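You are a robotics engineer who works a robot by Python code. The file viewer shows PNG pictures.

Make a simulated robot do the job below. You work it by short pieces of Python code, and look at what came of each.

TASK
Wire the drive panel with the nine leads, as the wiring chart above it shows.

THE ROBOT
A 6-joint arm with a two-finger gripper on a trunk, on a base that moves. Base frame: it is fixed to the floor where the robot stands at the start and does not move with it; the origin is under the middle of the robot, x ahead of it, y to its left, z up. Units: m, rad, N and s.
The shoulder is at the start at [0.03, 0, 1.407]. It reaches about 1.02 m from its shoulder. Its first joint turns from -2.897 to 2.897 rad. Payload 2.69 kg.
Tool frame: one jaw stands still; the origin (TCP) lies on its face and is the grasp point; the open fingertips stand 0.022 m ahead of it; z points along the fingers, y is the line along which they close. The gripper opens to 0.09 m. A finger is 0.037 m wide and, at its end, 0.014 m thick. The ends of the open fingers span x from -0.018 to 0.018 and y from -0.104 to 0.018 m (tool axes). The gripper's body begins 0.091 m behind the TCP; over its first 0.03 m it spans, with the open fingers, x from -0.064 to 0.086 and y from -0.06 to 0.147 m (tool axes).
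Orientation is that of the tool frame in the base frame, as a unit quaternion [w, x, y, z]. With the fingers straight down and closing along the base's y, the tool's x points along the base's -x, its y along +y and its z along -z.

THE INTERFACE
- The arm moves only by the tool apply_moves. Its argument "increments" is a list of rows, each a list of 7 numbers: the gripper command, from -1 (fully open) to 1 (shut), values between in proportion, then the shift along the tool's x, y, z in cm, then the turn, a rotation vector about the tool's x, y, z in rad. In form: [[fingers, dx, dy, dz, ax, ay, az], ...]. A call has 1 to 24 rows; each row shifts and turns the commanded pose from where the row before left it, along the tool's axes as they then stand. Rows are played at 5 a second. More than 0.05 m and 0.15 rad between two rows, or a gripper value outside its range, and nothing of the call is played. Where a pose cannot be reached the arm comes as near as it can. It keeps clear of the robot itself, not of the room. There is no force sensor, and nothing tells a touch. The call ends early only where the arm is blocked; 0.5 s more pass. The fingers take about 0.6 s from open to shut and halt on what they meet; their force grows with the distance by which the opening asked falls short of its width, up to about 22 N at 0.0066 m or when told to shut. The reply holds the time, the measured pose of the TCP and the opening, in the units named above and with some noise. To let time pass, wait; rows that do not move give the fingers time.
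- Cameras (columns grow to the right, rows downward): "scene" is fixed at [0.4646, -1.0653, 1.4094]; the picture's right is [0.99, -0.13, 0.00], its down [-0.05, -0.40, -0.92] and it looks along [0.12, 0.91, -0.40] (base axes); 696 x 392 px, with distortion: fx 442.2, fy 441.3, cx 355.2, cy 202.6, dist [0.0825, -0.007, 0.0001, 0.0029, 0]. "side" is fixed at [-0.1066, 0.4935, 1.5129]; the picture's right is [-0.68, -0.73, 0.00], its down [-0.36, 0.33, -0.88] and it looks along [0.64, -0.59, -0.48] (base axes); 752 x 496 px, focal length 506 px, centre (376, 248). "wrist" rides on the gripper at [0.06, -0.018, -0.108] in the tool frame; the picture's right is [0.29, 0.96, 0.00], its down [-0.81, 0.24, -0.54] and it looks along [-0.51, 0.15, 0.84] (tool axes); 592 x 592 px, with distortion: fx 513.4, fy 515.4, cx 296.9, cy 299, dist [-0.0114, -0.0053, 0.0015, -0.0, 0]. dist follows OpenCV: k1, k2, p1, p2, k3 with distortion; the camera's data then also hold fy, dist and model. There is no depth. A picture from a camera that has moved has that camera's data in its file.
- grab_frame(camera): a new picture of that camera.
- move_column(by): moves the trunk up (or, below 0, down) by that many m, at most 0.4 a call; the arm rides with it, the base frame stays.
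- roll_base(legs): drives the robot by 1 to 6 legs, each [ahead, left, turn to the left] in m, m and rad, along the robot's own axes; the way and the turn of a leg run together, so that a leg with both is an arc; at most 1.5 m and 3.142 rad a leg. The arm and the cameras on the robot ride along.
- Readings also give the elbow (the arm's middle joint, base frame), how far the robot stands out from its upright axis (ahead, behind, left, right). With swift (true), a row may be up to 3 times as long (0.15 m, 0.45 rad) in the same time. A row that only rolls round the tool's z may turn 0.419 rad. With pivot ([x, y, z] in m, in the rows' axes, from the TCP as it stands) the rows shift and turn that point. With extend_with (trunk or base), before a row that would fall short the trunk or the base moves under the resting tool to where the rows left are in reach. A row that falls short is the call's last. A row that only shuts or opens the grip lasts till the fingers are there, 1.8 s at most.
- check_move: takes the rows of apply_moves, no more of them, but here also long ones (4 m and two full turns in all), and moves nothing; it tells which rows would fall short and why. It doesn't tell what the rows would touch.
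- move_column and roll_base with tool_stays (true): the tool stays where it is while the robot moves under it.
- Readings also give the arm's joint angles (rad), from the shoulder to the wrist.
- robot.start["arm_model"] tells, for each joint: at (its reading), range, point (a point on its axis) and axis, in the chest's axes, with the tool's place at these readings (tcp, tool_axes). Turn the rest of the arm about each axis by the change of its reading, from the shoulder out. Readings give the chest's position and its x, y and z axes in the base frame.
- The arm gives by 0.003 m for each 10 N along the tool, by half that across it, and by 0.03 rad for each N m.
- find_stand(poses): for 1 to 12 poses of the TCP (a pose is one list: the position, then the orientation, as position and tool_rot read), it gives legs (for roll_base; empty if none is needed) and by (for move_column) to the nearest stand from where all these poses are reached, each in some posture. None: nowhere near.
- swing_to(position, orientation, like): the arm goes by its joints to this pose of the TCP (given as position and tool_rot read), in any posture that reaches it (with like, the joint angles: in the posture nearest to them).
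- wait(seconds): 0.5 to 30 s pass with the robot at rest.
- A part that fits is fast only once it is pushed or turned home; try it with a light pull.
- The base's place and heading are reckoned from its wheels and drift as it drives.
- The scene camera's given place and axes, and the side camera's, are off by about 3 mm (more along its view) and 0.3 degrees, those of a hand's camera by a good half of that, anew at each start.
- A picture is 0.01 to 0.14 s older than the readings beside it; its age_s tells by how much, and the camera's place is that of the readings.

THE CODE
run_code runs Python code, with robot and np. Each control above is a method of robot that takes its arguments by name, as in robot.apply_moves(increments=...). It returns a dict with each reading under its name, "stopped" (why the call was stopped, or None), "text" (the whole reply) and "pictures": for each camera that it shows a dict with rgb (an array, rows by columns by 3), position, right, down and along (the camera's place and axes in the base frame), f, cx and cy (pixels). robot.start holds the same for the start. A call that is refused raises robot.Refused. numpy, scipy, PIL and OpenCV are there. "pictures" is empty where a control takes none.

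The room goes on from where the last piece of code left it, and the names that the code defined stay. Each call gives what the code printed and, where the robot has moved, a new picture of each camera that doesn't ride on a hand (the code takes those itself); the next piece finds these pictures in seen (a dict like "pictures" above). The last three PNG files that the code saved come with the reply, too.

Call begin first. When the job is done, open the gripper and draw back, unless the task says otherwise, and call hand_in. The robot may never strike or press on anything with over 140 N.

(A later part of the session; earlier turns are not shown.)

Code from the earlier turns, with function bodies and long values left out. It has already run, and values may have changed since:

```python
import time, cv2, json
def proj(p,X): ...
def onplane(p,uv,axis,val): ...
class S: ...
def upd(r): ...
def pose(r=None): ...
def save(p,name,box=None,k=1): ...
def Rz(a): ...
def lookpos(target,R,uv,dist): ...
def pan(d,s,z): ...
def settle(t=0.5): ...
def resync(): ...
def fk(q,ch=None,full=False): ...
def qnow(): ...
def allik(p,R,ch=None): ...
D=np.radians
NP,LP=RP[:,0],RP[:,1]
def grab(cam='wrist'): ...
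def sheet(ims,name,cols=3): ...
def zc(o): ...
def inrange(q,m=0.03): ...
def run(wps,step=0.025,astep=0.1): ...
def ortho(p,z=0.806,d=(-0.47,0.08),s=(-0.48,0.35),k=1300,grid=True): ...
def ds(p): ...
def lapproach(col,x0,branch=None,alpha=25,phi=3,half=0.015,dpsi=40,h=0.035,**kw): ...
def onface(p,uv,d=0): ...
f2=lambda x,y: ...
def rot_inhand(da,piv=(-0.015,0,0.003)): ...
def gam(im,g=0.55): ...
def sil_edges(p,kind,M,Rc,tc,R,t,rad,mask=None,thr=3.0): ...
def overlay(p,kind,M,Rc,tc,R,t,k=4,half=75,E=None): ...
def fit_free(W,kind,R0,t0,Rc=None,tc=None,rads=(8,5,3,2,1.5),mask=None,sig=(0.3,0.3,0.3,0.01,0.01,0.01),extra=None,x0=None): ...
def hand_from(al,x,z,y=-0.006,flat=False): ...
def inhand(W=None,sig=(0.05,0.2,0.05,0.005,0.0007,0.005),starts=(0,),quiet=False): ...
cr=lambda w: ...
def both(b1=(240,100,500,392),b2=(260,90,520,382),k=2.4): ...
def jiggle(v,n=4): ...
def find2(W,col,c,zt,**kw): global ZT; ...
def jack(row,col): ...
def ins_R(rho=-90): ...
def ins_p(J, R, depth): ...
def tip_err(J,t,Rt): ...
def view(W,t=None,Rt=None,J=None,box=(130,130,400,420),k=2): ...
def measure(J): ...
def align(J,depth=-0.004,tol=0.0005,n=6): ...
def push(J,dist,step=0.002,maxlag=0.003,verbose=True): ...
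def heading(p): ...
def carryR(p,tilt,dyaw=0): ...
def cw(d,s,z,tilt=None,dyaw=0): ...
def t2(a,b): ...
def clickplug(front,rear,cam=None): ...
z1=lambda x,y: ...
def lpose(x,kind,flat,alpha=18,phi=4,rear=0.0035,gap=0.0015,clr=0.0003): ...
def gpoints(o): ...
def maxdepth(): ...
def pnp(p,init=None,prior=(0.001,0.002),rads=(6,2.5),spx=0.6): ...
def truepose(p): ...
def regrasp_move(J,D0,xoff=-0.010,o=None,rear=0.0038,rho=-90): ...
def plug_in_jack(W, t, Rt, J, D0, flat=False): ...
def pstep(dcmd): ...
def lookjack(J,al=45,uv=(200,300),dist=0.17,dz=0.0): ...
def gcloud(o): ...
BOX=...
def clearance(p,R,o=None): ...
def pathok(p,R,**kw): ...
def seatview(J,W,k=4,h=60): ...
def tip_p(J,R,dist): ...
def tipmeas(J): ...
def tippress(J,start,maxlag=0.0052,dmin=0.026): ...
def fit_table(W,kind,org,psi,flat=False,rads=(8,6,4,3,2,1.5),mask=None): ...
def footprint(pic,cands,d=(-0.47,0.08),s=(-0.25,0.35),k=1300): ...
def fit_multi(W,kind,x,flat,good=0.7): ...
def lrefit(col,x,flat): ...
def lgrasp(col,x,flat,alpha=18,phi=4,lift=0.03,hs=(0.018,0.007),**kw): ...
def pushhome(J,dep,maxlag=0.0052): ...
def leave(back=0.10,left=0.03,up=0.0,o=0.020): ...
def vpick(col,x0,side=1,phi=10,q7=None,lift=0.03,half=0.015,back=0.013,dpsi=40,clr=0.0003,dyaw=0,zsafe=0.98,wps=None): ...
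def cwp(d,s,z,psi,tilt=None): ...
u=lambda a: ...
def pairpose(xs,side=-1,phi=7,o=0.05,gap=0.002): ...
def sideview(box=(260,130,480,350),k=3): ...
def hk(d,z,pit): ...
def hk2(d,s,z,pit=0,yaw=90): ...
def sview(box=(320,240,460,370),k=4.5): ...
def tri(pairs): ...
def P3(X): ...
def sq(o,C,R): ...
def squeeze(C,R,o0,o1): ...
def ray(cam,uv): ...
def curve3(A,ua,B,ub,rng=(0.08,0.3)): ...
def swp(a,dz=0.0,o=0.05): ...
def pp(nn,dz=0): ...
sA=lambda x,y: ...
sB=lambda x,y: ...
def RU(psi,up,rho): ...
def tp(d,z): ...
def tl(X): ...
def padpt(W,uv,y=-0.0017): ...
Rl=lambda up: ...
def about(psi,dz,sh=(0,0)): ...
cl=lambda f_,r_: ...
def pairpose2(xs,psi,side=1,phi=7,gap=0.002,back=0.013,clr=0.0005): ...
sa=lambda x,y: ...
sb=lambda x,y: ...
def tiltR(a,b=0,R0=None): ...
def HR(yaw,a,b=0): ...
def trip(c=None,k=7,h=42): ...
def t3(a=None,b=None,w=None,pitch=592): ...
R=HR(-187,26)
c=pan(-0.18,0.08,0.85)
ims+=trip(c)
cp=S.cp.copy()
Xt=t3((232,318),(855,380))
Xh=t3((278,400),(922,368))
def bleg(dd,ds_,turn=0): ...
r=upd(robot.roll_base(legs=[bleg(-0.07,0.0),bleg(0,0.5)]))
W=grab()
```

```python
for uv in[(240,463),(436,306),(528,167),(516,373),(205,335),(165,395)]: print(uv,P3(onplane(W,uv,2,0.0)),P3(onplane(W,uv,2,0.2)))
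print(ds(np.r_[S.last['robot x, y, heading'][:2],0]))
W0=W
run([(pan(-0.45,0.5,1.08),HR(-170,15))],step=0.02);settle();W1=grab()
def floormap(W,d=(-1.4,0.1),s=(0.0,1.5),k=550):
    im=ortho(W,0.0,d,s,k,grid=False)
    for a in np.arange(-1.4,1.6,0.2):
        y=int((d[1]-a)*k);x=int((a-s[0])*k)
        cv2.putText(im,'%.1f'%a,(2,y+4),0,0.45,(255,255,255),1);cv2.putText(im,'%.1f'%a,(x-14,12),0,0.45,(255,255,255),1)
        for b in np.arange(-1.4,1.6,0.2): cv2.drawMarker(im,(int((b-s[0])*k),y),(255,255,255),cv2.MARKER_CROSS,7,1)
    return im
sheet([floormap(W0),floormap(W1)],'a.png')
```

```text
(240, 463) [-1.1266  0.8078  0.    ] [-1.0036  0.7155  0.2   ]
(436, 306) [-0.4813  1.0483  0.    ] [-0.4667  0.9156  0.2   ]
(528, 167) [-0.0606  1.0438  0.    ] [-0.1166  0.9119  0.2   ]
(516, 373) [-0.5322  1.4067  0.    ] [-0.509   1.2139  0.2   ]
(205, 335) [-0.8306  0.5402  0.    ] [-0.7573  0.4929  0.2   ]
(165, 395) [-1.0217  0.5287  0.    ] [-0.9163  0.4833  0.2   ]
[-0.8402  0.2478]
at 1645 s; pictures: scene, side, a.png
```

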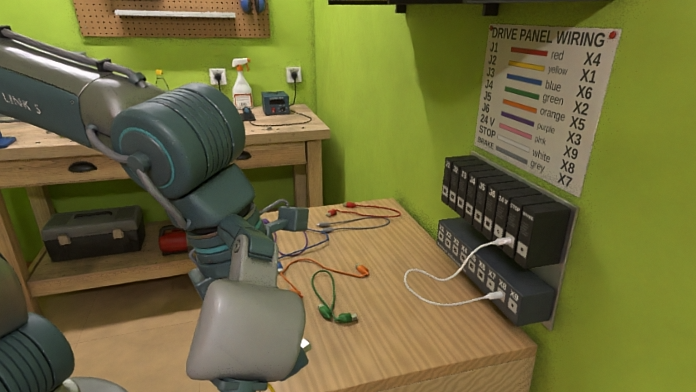

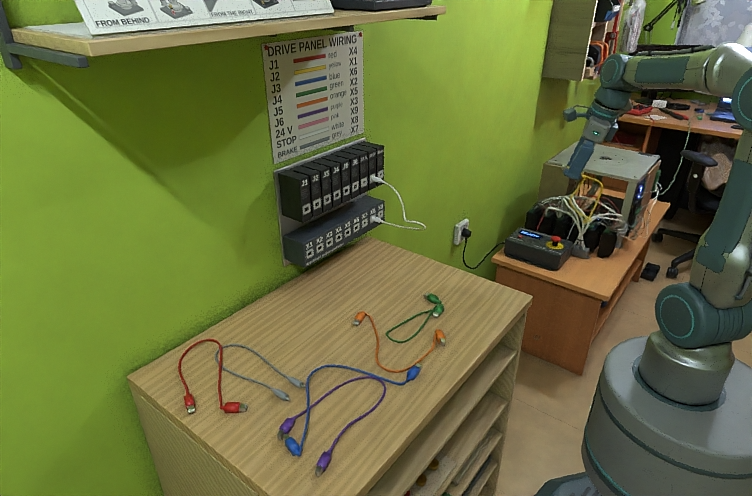

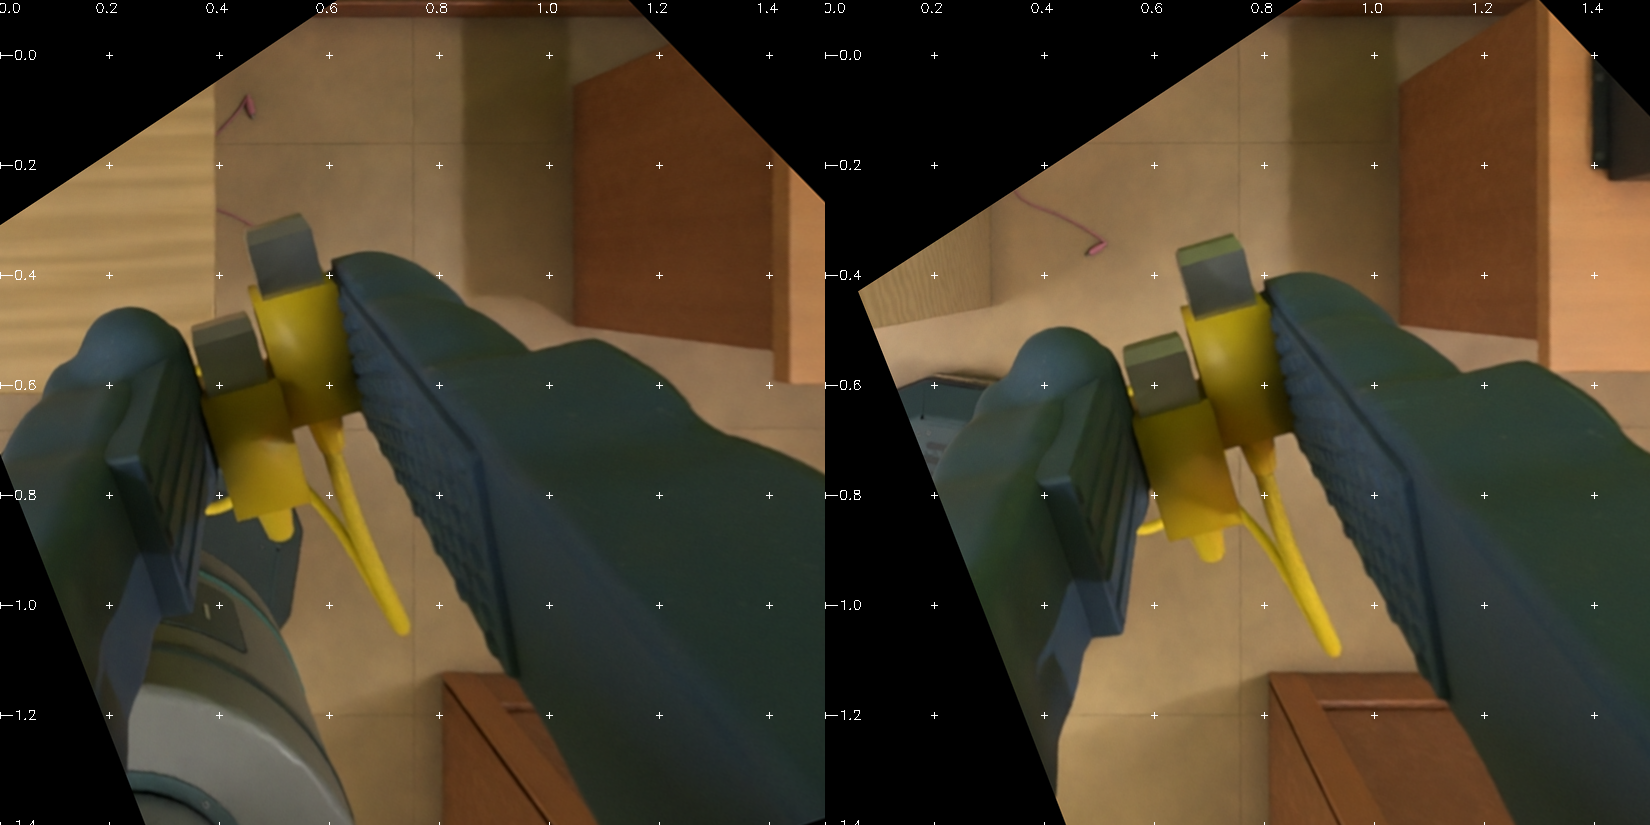

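```python
run([(pan(-0.44,0.13,1.05),HR(-160,15))],step=0.02);settle();print(qnow())
r=upd(robot.roll_base(legs=[bleg(0.09,0.43)]));print(r['text']);resync()
print(ds(np.r_[S.last['robot x, y, heading'][:2],0]),P3(S.cp))
W=grab();sheet([W['rgb'],floormap(W,(-0.8,0.1),(0.1,1.0),650)],'a.png')
```

```text
Traceback (most recent call last):
  File "code219", line 1, in <module>
    run([(pan(-0.44,0.13,1.05),HR(-160,15))],step=0.02);settle();print(qnow())
    ~~~^^^^^^^^^^^^^^^^^^^^^^^^^^^^^^^^^^^^^^^^^^^^^^^^
  File "code31", line 10, in run
    if not ok: raise Fail('plan not ok %s'%q)
               ^^^^^^^^^^^^^^^^^^^^^^^^^^^^^^
Fail: plan not ok [-0.5197 -0.2108  0.      2.0433 -0.1114  1.0394  3.1064]
at 1645 s; pictures: none, as the robot has not moved
```

```python
run([(pan(-0.44,0.13,1.05),HR(-110,15))],step=0.02,astep=0.07);settle();print(qnow())
r=upd(robot.roll_base(legs=[bleg(0.09,0.43)]));print(r['text']);resync()
print(ds(np.r_[S.last['robot x, y, heading'][:2],0]),P3(S.cp))
W=grab();sheet([W['rgb'],floormap(W,(-0.8,0.1),(0.1,1.0),650)],'a.png')
```

```text
[-0.36  -0.187  0.     2.019  0.202  1.093  1.953]
clock: 1668.8
position: [0.5558, -0.7473, 1.0504]
tool_rot: [-0.044, 0.729, 0.669, 0.134]
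opening: 0.0284
joint angles: [-0.358, -0.187, 0.0, 2.018, 0.202, 1.094, 1.953]
elbow: [0.1732, -0.9417, 1.3387]
trunk travel left (down, up): [-0.001, 0.539]
robot x, y, heading: [0.1784, -0.9283, 0.012]
stands out: [0.523, 0.27, 0.27, 0.27]
chest position: [0.1801, -0.9283, 0.9327]
chest axes: [[0.9999, 0.013, -0.0013], [-0.013, 0.9999, -0.0005], [0.0013, 0.0005, 1.0]]
[-0.7475  0.6898] [-0.3459  0.572   1.0504]
at 1670 s; pictures: scene, side, a.png
```

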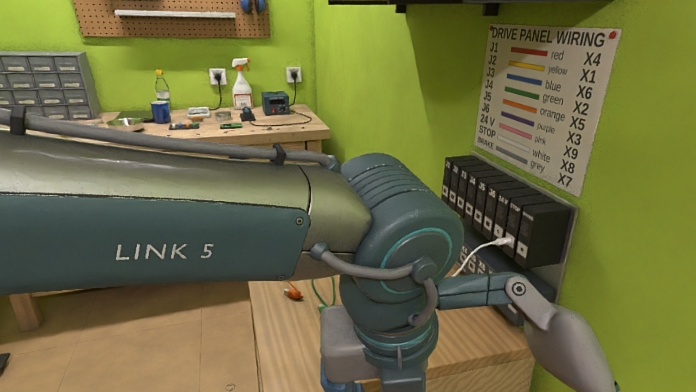

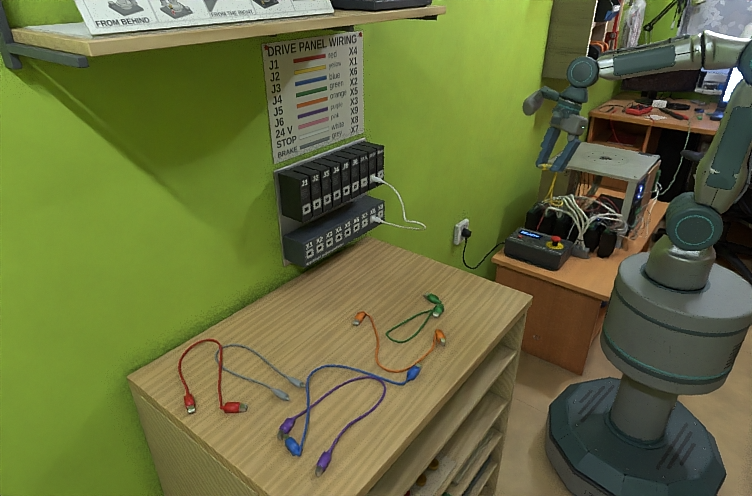

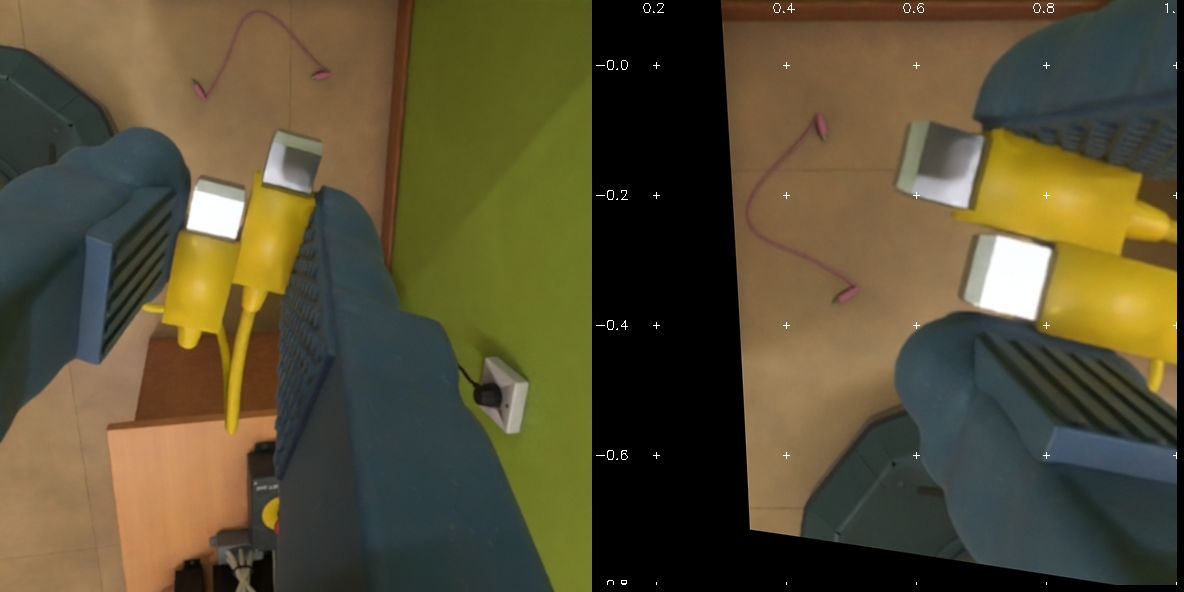

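```python
r=upd(robot.roll_base(legs=[bleg(-0.015,-0.23)]));resync();print(r['stopped'],r['robot x, y, heading'])
print(ds(np.r_[S.last['robot x, y, heading'][:2],0]),P3(S.cp))
def qpath(wps,q=None,p0=None,R0=None):
    q=qnow() if q is None else q;p0=S.cp if p0 is None else p0;R0=S.cR if R0 is None else R0
    for p,R in wps:
        ok,q=pathok(p,R,p0=p0,R0=R0,q=q);p0,R0=np.array(p),R
        pts=fk(q,None,True)[2]
        print(ok,P3(p).round(3),q.round(2),'elbow',P3(pts[2]).round(2),'wrist',P3(pts[4]).round(2))
wps=[(pan(-0.31,0.54,1.05),HR(-135,20))]+[(pan(-0.30,0.54,z),HR(-135,26)) for z in(0.8,0.6,0.5,0.4,0.3)]+[(pan(-0.28,0.52,0.2),HR(-148,26)),(pan(-0.27,0.51,0.137),HR(-148,26)),(pan(-0.33,0.43,0.137),HR(-148,26))]
qpath(wps)
```

```text
None [0.1323, -0.7103, 0.011]
[-0.758   0.4675] [-0.3584  0.3483  1.0503]
True [-0.31  0.54  1.05] [ 0.18 -0.1   0.    1.96  0.33  1.07  1.8 ] elbow [-0.73  0.46  1.34] wrist [-0.38  0.59  1.27]
True [-0.3   0.54  0.8 ] [0.23 0.27 0.   2.34 0.99 0.48 1.  ] elbow [-0.6   0.52  1.31] wrist [-0.39  0.6   1.01]
True [-0.3   0.54  0.6 ] [ 0.23  0.8   0.    2.31  2.08  0.46 -0.18] elbow [-0.43  0.58  1.19] wrist [-0.39  0.6   0.81]
True [-0.3   0.54  0.5 ] [ 0.23  1.08  0.    2.18  2.3   0.54 -0.44] elbow [-0.38  0.6   1.09] wrist [-0.39  0.6   0.71]
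True [-0.3   0.54  0.4 ] [ 0.23  1.34  0.    2.    2.39  0.6  -0.54] elbow [-0.36  0.61  0.99] wrist [-0.39  0.6   0.61]
True [-0.3   0.54  0.3 ] [ 0.23  1.59  0.    1.75  2.39  0.6  -0.54] elbow [-0.35  0.62  0.89] wrist [-0.39  0.6   0.51]
True [-0.28  0.52  0.2 ] [ 0.11  1.83  0.    1.46  2.61  0.59 -0.41] elbow [-0.36  0.57  0.79] wrist [-0.38  0.56  0.41]
True [-0.27   0.51   0.137] [ 0.08  2.01  0.    1.18  2.56  0.51 -0.3 ] elbow [-0.39  0.55  0.73] wrist [-0.37  0.55  0.35]
False [-0.33   0.43   0.137] [-0.14  2.01  0.    1.36  2.84  0.69 -0.39] elbow [-0.38  0.47  0.72] wrist [-0.43  0.47  0.35]
at 1681 s; pictures: scene, side
```

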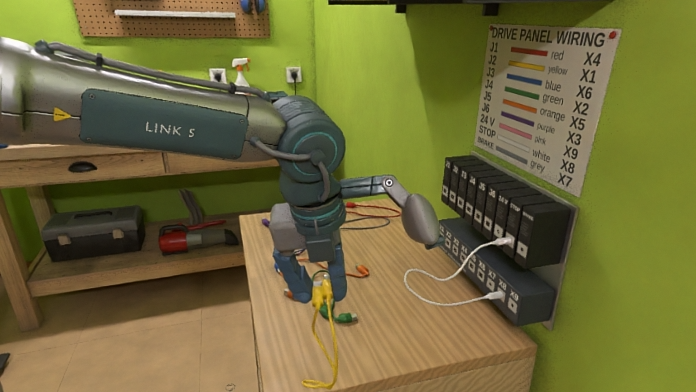

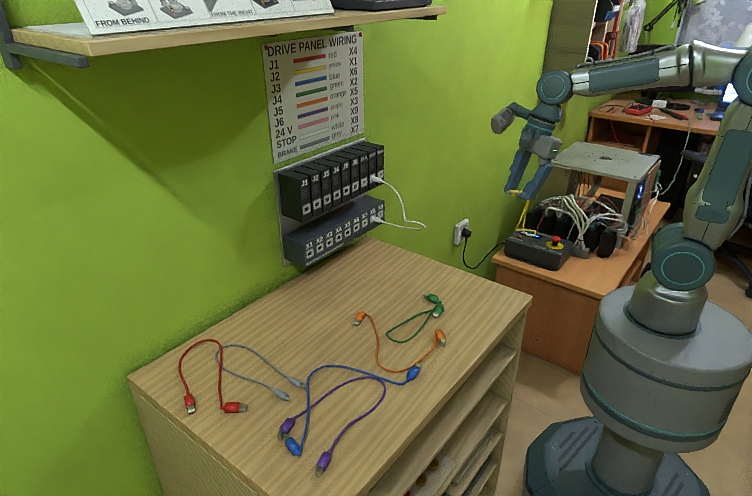

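```python
BOX['floor']=([-3,-3,-1],[3,3,0.0]);BOX['low']=([-0.53,1.0,0],[0.05,2,0.5])
run(wps[:3],step=0.025,astep=0.07);print(qnow())
run(wps[3:6],step=0.025,astep=0.07);settle();print(qnow(),S.last['opening'],S.last['chest position'])
W=grab();sheet([W['rgb'],floormap(W,(-0.55,-0.1),(0.25,0.7),1300)],'a.png')
```

```text
[ 0.215  0.801  0.     2.318  2.107  0.463 -0.202]
[ 0.225  1.58   0.     1.763  2.391  0.602 -0.545] 0.0284 [0.1327, -0.7107, 0.932]
at 1694 s; pictures: scene, side, a.png
```

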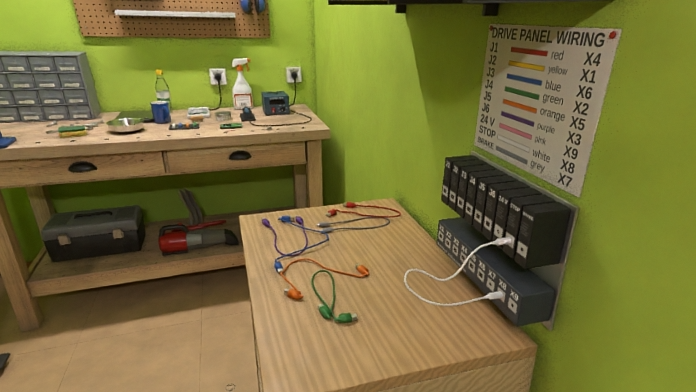

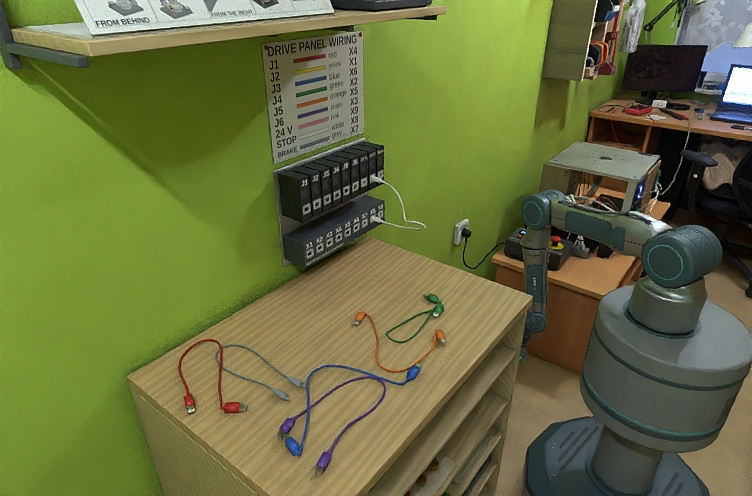

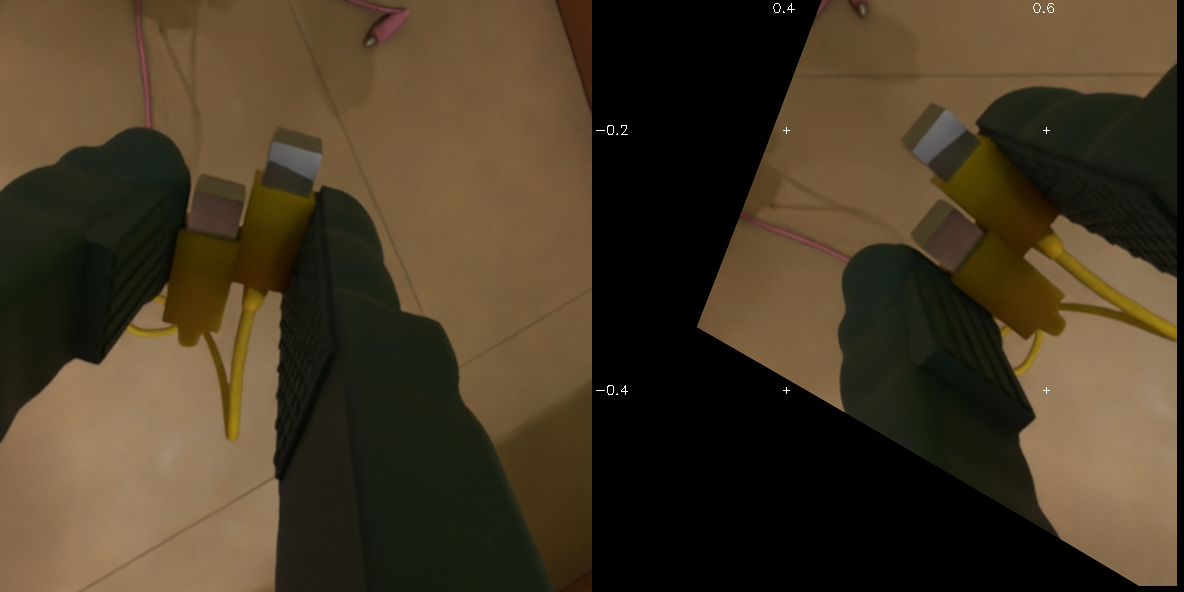

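```python
tg=pan(-0.335,0.495,0.005);R=HR(-135,26);Ws=[]
for uv,dist in[((200,65),0.34),((140,500),0.38)]:
    p=lookpos(tg,R,uv,dist);print(P3(p))
    qpath([(p,R)]);run([(p,R)],step=0.02);settle();settle();Ws.append(grab())
def crop(W,X,h=60,k=6):
    uv=proj(W,X).astype(int);x0,y0=np.clip(uv-h,0,592-2*h);W['o']=(x0,y0,k)
    return gam(cv2.resize(W['rgb'][y0:y0+2*h,x0:x0+2*h],None,fx=k,fy=k,interpolation=cv2.INTER_CUBIC))
def uncrop(W,x,y): x0,y0,k=W['o'];return (x0+(x+.5)/k-.5,y0+(y+.5)/k-.5)
sheet([crop(w,tg) for w in Ws],'a.png')
```

```text
[-0.3738  0.5925  0.2136]
True [-0.374  0.592  0.214] [ 0.45  1.81  0.    1.59  2.29  0.6  -0.68] elbow [-0.41  0.69  0.8 ] wrist [-0.46  0.66  0.43]
[-0.2117  0.3673  0.2183]
True [-0.212  0.367  0.218] [-0.24  1.79  0.    1.33  2.58  0.45 -0.22] elbow [-0.34  0.43  0.8 ] wrist [-0.3   0.43  0.43]
at 1705 s; pictures: scene, side, a.png
```

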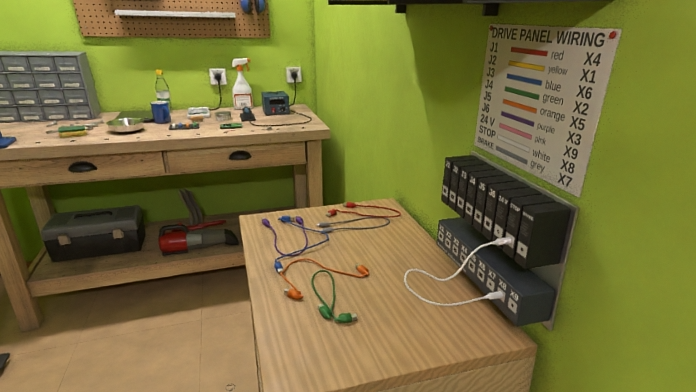

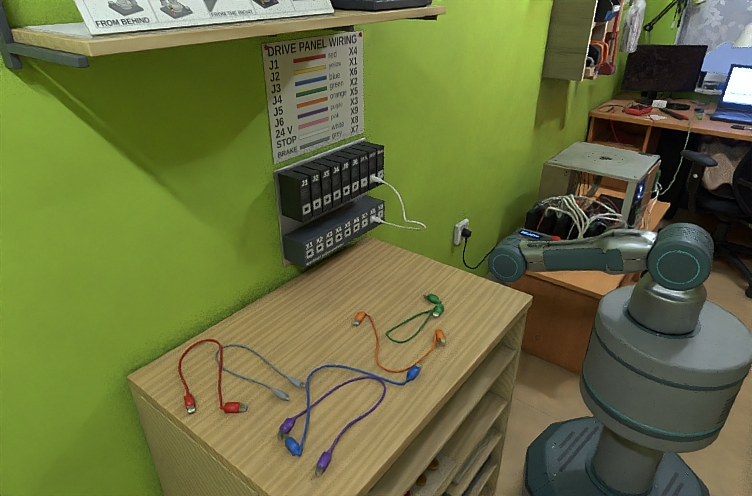

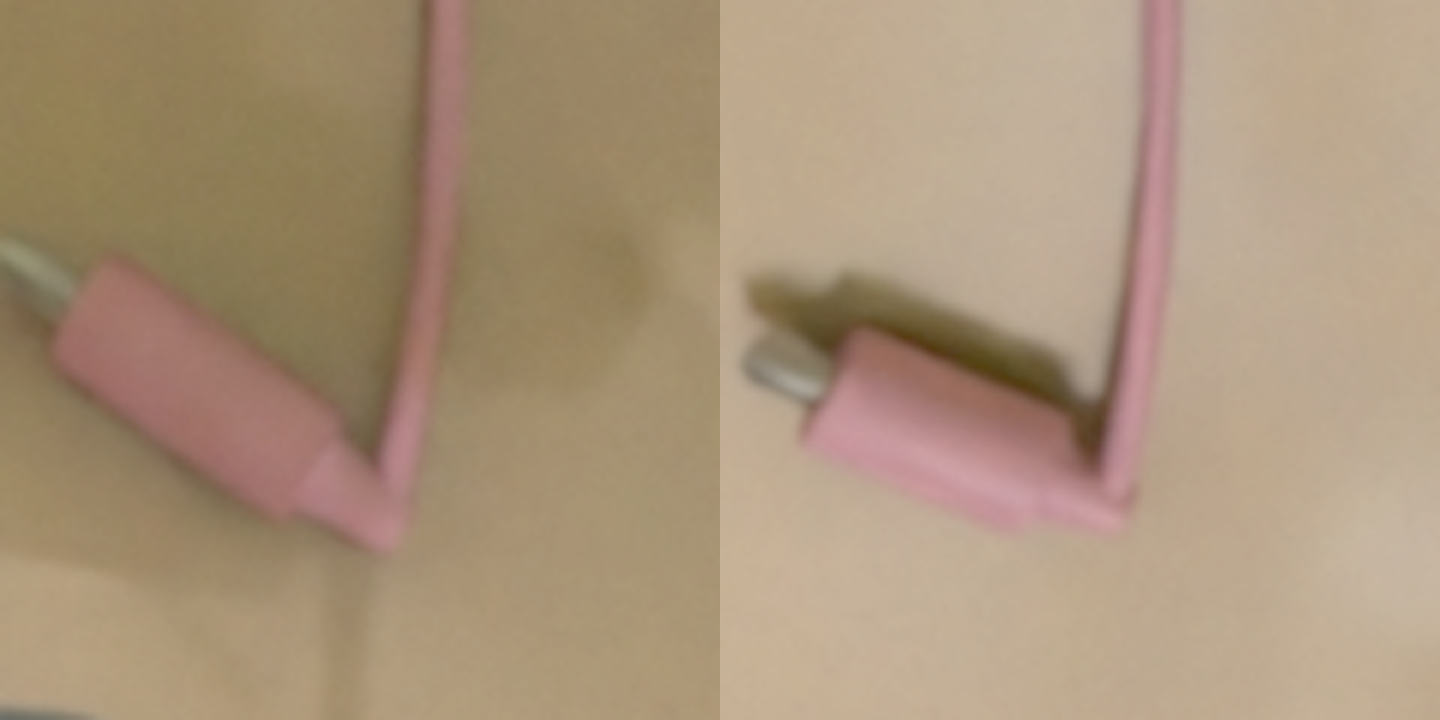

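```python
for uv,dist in[((65,70),0.34),((520,130),0.34)]:
    p=lookpos(tg,R,uv,dist);print(P3(p))
    qpath([(p,R)]);run([(p,R)],step=0.02);settle();settle();Ws.append(grab())
sheet([crop(w,tg) for w in Ws[2:]],'a.png')
```

```text
[-0.3031  0.6181  0.2117]
True [-0.303  0.618  0.212] [ 0.41  1.8   0.    1.4   2.05  0.5  -0.36] elbow [-0.4   0.67  0.8 ] wrist [-0.39  0.68  0.42]
[-0.5175  0.4787  0.1574]
False [-0.518  0.479  0.157] [ 0.37  2.09  0.    1.68  2.59  0.91 -0.99] elbow [-0.44  0.64  0.7 ] wrist [-0.6   0.54  0.37]
Traceback (most recent call last):
  File "code224", line 3, in <module>
    qpath([(p,R)]);run([(p,R)],step=0.02);settle();settle();Ws.append(grab())
                   ~~~^^^^^^^^^^^^^^^^^^^
  File "code31", line 10, in run
    if not ok: raise Fail('plan not ok %s'%q)
               ^^^^^^^^^^^^^^^^^^^^^^^^^^^^^^
Fail: plan not ok [ 0.3744  2.0886  0.      1.6791  2.5878  0.9088 -0.9925]
at 1713 s; pictures: scene, side
```

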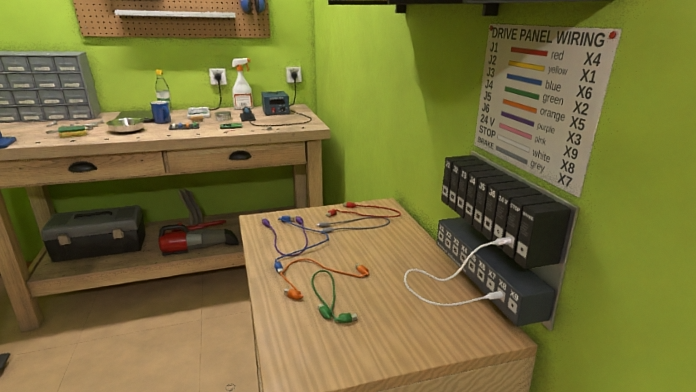

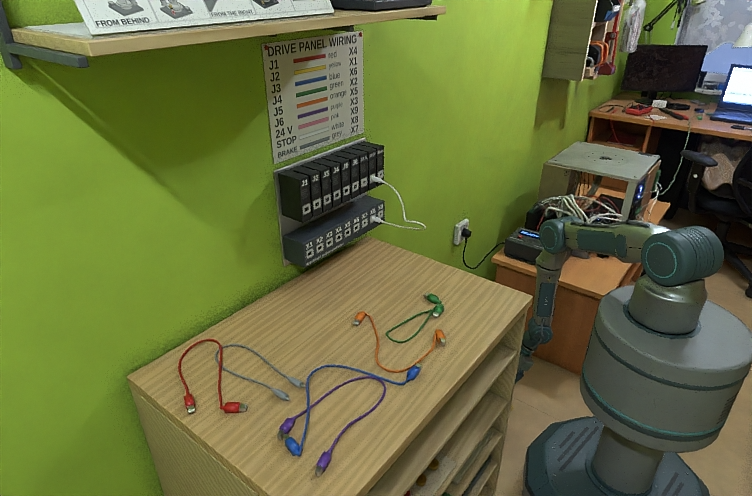

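```python
p=lookpos(tg,R,(430,90),0.40);print(P3(p));qpath([(p,R)]);run([(p,R)],step=0.02);settle();settle();Ws.append(grab())
def pinkline(W,v0,n=26,dv=4):
    # centre of the pink cable, row by row above row v0
    im=W['rgb'].astype(float);sc_=(im[...,0]+im[...,2])/2-im[...,1];out=[]
    x=v0[0]
    for v in range(int(v0[1]),max(int(v0[1])-n*dv,2),-dv):
        xs=np.arange(int(x)-7,int(x)+8);w=sc_[v-1:v+2,xs].mean(0);w=np.maximum(w-(w.min()+0.35*(w.max()-w.min())),0);x=(w*xs).sum()/w.sum();out.append((x,v))
    return np.array(out)
sheet([crop(w,tg) for w in Ws[2:]],'a.png')
for nm,a,b in[('boot',(392,525),(1120-720,505)),('front',(88,305),(835-720,385))]:
    print(nm,P3(tri([(Ws[0],uncrop(Ws[0],*a)),(Ws[1],uncrop(Ws[1],*b))])))
```

```text
[-0.517   0.5215  0.2325]
True [-0.517  0.522  0.232] [ 0.59  1.9   0.    1.91  2.52  0.87 -1.16] elbow [-0.46  0.72  0.76] wrist [-0.6   0.58  0.44]
clock: 1717.4
position: [0.4359, -0.7377, 0.2261]
tool_rot: [-0.064, 0.845, 0.481, 0.224]
opening: 0.0284
joint angles: [0.503, 1.847, 0.0, 1.817, 2.475, 0.785, -0.988]
elbow: [0.4925, -0.8851, 0.7842]
out of reach, approached as far as the arm can: row 10 (row 10: the arm would meet the robot's body; short by 0.02 m and 0.0 rad)
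joints allow a turn about the tool's z of: [3.84, 0.0]
trunk travel left (down, up): [-0.001, 0.539]
robot x, y, heading: [0.1323, -0.7104, 0.011]
stands out: [0.451, 0.27, 0.27, 0.27]
chest position: [0.1306, -0.7098, 0.9326]
chest axes: [[0.9999, 0.011, -0.0025], [-0.011, 0.9999, 0.0011], [0.0025, -0.001, 1.0]]
Traceback (most recent call last):
  File "code225", line 1, in <module>
    p=lookpos(tg,R,(430,90),0.40);print(P3(p));qpath([(p,R)]);run([(p,R)],step=0.02);settle();settle();Ws.append(grab())
                                                              ~~~^^^^^^^^^^^^^^^^^^^
  File "code31", line 15, in run
    return play(rows)
  File "code10", line 38, in play
    print(r['text']); S.cp,S.cR=pose(); raise Fail(str(r['stopped']))
                                        ^^^^^^^^^^^^^^^^^^^^^^^^^^^^^
Fail: None
at 1718 s; pictures: scene, side
```

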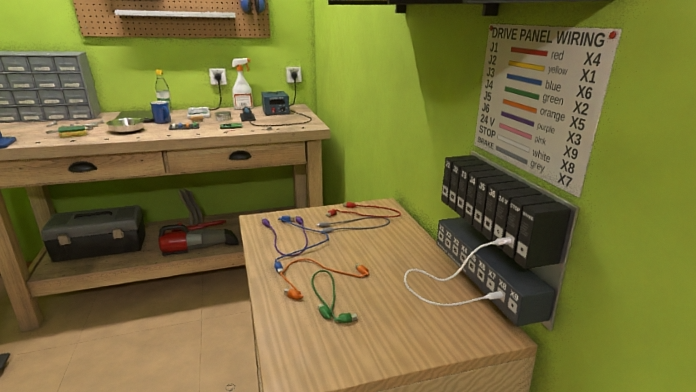

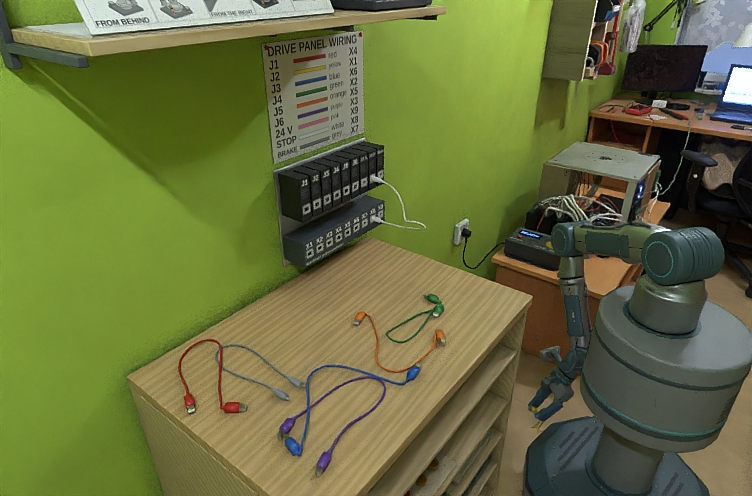

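```python
resync();Ws.append(grab());print(P3(S.cp))
run([(pan(-0.36,0.56,0.23),R)],step=0.02);settle()
def pinkline(W,v0,n=26,dv=4):
    im=W['rgb'].astype(float);sc_=(im[...,0]+im[...,2])/2-im[...,1];out=[]
    x=v0[0]
    for v in range(int(v0[1]),max(int(v0[1])-n*dv,2),-dv):
        xs=np.arange(int(x)-7,int(x)+8);w=sc_[v-1:v+2,xs].mean(0);w=np.maximum(w-(w.min()+0.35*(w.max()-w.min())),0);x=(w*xs).sum()/w.sum();out.append((x,v))
    return np.array(out)
sheet([crop(w,tg) for w in Ws[2:]],'a.png')
for nm,a,b in[('boot',(392,525),(1120-720,505)),('front',(88,305),(835-720,385))]:
    print(nm,P3(tri([(Ws[0],uncrop(Ws[0],*a)),(Ws[1],uncrop(Ws[1],*b))])))
```

```text
[-0.4624  0.5434  0.2261]
boot [-0.3396  0.5102  0.0073]
front [-0.3571  0.4809  0.0084]
at 1723 s; pictures: scene, side, a.png
```

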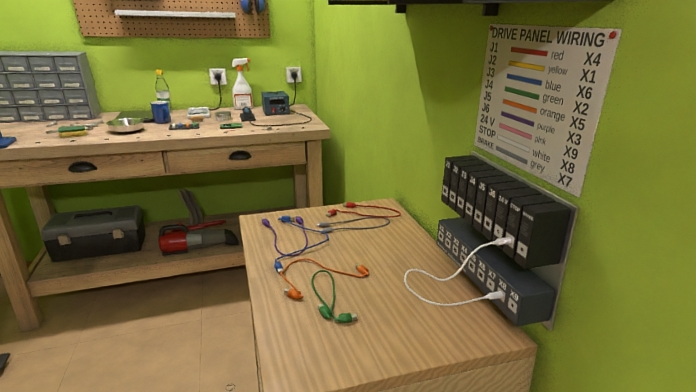

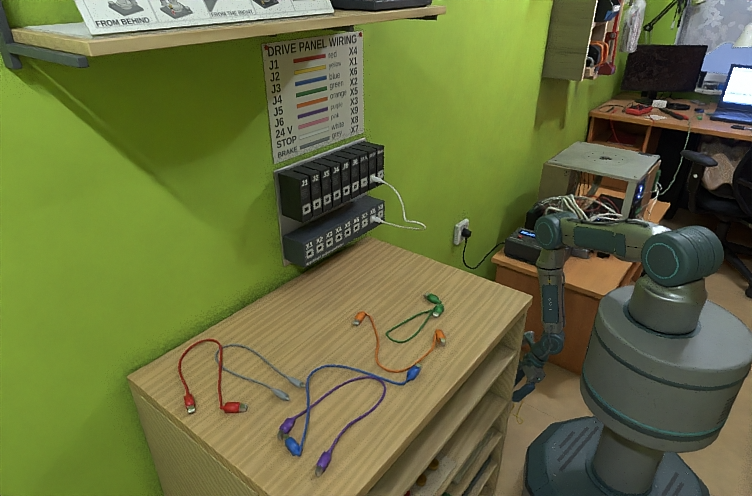

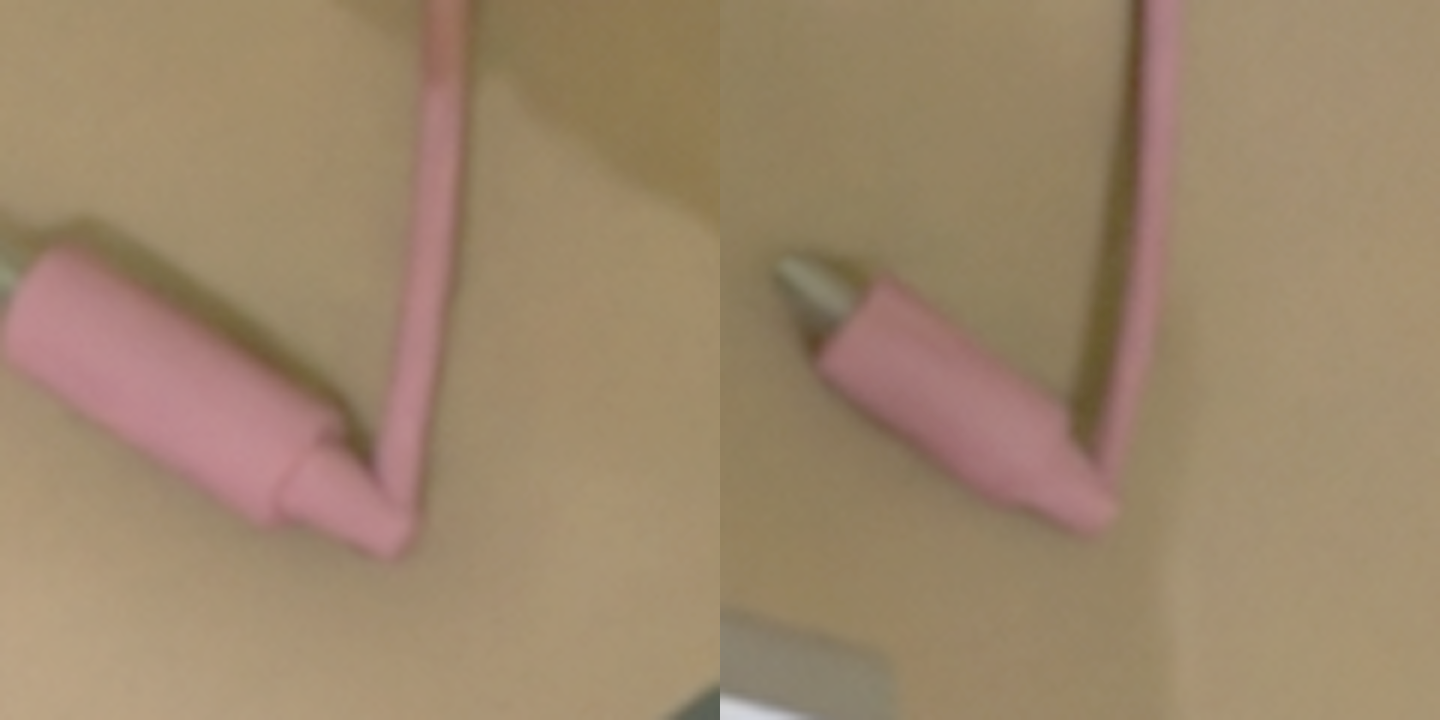

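```python
A,B=Ws[2],Ws[3]
ua=pinkline(A,uncrop(A,402,440),n=22,dv=4);ub=pinkline(B,uncrop(B,1112-720,440),n=26,dv=4)
Xb=tri([(A,uncrop(A,392,532)),(B,uncrop(B,1100-720,515))]);print('boot',P3(Xb))
C=curve3(A,ua,B,ub,rng=(0.3,0.38));print([(round(np.linalg.norm(c_[:2]-Xb[:2])*1000),round((c_[2]-Xb[2])*1000,1)) for c_ in C])
```

```text
boot [-0.3404  0.5097  0.0057]
[67.6376 90.    ] [-0.3351  0.5015  0.0046] 0.1
[68.3748 86.    ] [-0.3336  0.4999  0.0054] 0.0
[68.9455 82.    ] [-0.3322  0.4986  0.007 ] 0.1
[69.6933 78.    ] [-0.3308  0.4969  0.0071] 0.1
[70.2211 74.    ] [-0.3295  0.4952  0.007 ] 0.1
[70.7851 70.    ] [-0.3282  0.4934  0.0071] 0.1
[71.2405 66.    ] [-0.3269  0.4917  0.0072] 0.1
[71.8274 62.    ] [-0.3256  0.4899  0.007 ] 0.1
[72.3415 58.    ] [-0.3243  0.488   0.0066] 0.0
[72.8069 54.    ] [-0.3231  0.4861  0.0062] 0.0
[73.074 50.   ] [-0.3219  0.4842  0.006 ] 0.0
[73.4407 46.    ] [-0.3207  0.4823  0.0056] 0.0
[73.7129 42.    ] [-0.3196  0.4804  0.0054] 0.0
[74.0211 38.    ] [-0.3184  0.4785  0.0052] 0.0
[73.9441 34.    ] [-0.3174  0.4767  0.0053] 0.0
[74.0492 30.    ] [-0.3163  0.4748  0.0051] 0.1
[74.057 26.   ] [-0.3153  0.4729  0.005 ] 0.1
[74.384 22.   ] [-0.3141  0.471   0.0047] 0.1
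[74.792 18.   ] [-0.3129  0.4691  0.0043] 0.1
[75.1178 14.    ] [-0.3117  0.4671  0.0038] 0.1
[75.25 10.  ] [-0.3106  0.4651  0.0033] 0.1
[75.0245  6.    ] [-0.3097  0.4633  0.0035] 0.1
[(10, np.float64(-1.1)), (12, np.float64(-0.3)), (14, np.float64(1.3)), (16, np.float64(1.4)), (18, np.float64(1.4)), (20, np.float64(1.4)), (22, np.float64(1.5)), (25, np.float64(1.3)), (27, np.float64(0.9)), (29, np.float64(0.5)), (31, np.float64(0.3)), (34, np.float64(-0.0)), (36, np.float64(-0.3)), (38, np.float64(-0.5)), (40, np.float64(-0.4)), (42, np.float64(-0.5)), (44, np.float64(-0.7)), (47, np.float64(-1.0)), (49, np.float64(-1.4)), (51, np.float64(-1.9)), (54, np.float64(-2.4)), (56, np.float64(-2.2))]
at 1723 s; pictures: none, as the robot has not moved
```

```python
yw=-146;R=HR(yw,26);an=D(yw+187);m_=np.array([-np.sin(an),-np.cos(an)]);l_=np.array([np.cos(an),-np.sin(an)])
X0=np.array([-0.3235,0.4866])
def fp(m,z,l=0): q=X0+m_*(m+0.002)+l_*(0.028+l);return pan(q[0],q[1],z)
wps=[(fp(-0.10,0.2),R),(fp(-0.10,0.17),R)]
w2=[(fp(-0.10,0.149),R),(fp(-0.08,0.144),R),(fp(-0.05,0.139),R),(fp(-0.025,0.139),R)]
qpath(wps+w2+[(fp(0.045,0.139),R)])
run(wps,step=0.012,astep=0.06);settle();robot.wait(seconds=2);settle();print(P3(pose()[0])-P3(S.cp));ims=[gam(grab()['rgb'])]
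run(w2,step=0.004);settle();print(P3(pose()[0])-P3(S.cp));W=grab();ims+=[gam(W['rgb']),S.dragW['rgb']]
im=ims[1].copy()
for X in [Xb,*C[::3]]: cv2.circle(im,tuple(int(v) for v in proj(W,X)),2,(0,255,255),-1)
ims[1]=im;sheet(ims,'a.png')
```

```text
True [-0.238  0.542  0.2  ] [ 0.14  1.84  0.    1.32  2.43  0.48 -0.27] elbow [-0.37  0.58  0.79] wrist [-0.34  0.59  0.41]
True [-0.238  0.542  0.17 ] [ 0.14  1.92  0.    1.2   2.38  0.46 -0.21] elbow [-0.38  0.57  0.76] wrist [-0.34  0.59  0.38]
True [-0.238  0.542  0.149] [ 0.14  1.99  0.    1.1   2.34  0.43 -0.16] elbow [-0.39  0.57  0.73] wrist [-0.34  0.59  0.36]
True [-0.251  0.527  0.144] [ 0.11  1.99  0.    1.14  2.42  0.46 -0.23] elbow [-0.39  0.56  0.73] wrist [-0.35  0.57  0.36]
True [-0.271  0.504  0.139] [ 0.07  2.    0.    1.19  2.54  0.51 -0.31] elbow [-0.39  0.55  0.73] wrist [-0.37  0.55  0.35]
True [-0.287  0.486  0.139] [ 0.03  2.    0.    1.24  2.62  0.56 -0.36] elbow [-0.39  0.53  0.73] wrist [-0.38  0.53  0.35]
True [-0.333  0.433  0.139] [-0.12  2.01  0.    1.37  2.81  0.69 -0.41] elbow [-0.38  0.48  0.72] wrist [-0.43  0.48  0.35]
[-0.0017  0.002   0.0013]
[-0.0006  0.0034  0.0003]
at 1740 s; pictures: scene, side, a.png
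```

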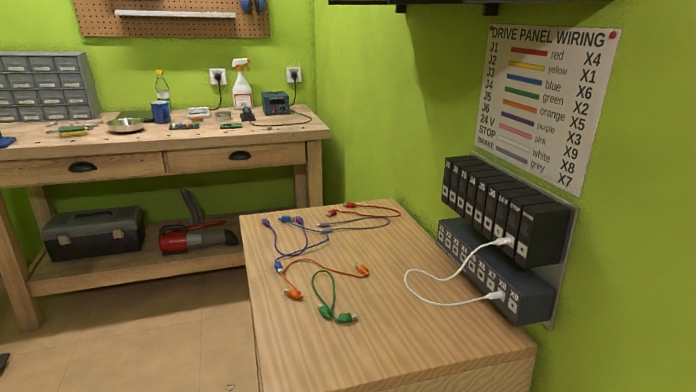

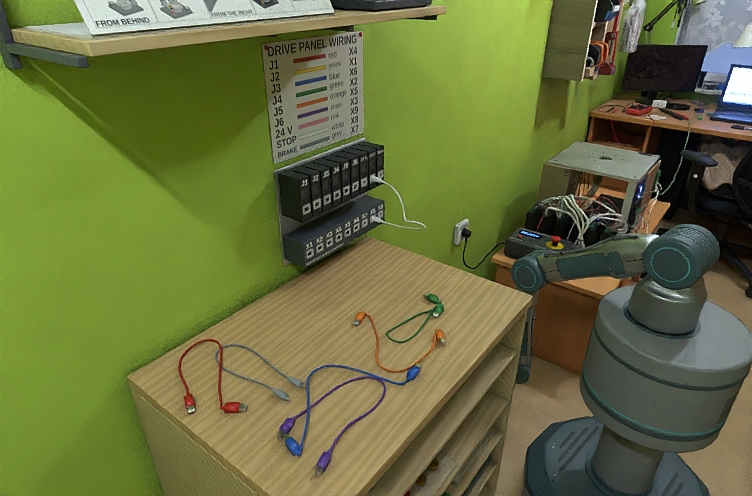

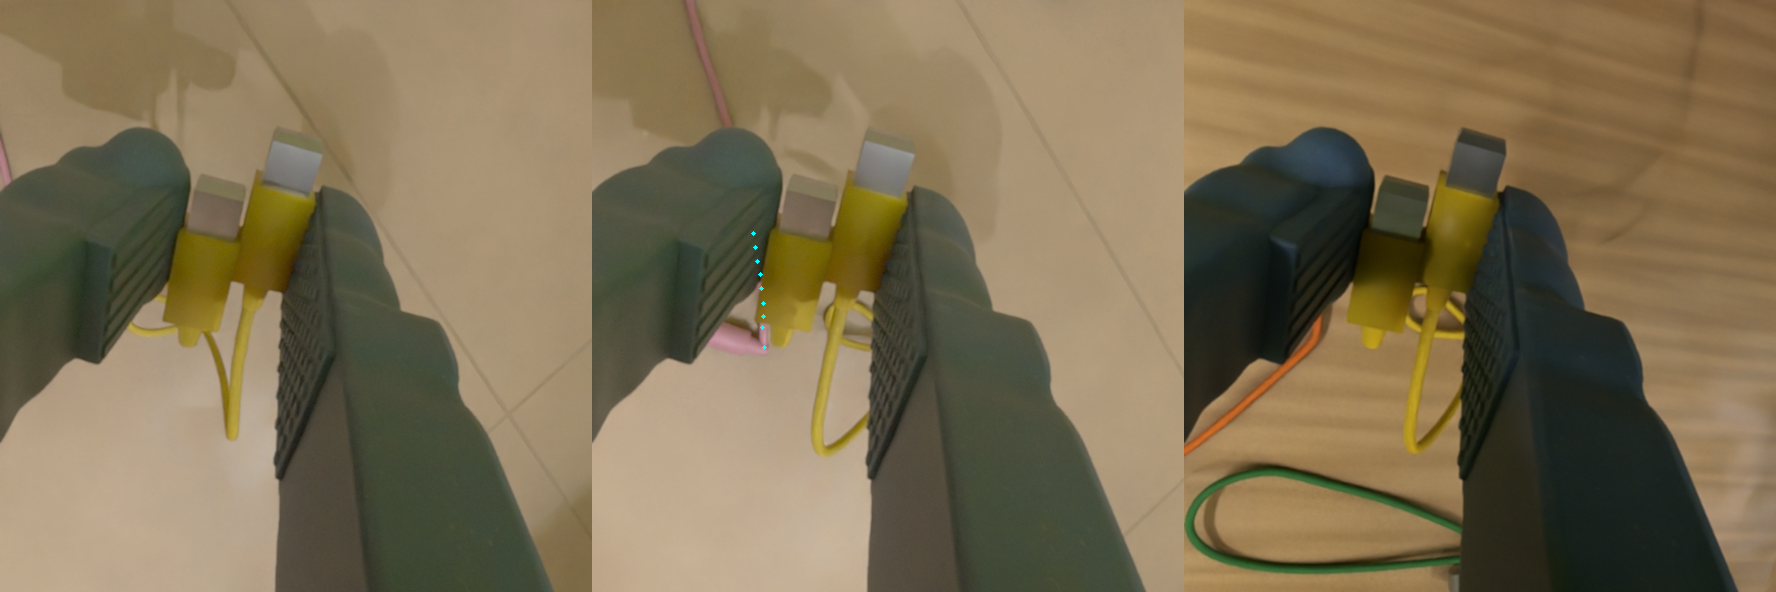

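```python
ims=[]
for m in(0.0,0.018,0.04):
    run([(fp(m,0.1385,0.004),R)],step=0.003);settle();W=grab();ims.append(gam(cv2.resize(W['rgb'][230:430,130:330],None,fx=3,fy=3,interpolation=cv2.INTER_CUBIC)))
sheet(ims,'a.png');save(gam(W['rgb']),'b.png');print(qnow())
```

```text
[-0.108  2.004  0.     1.368  2.806  0.684 -0.419]
at 1751 s; pictures: scene, side, a.png, b.png
```

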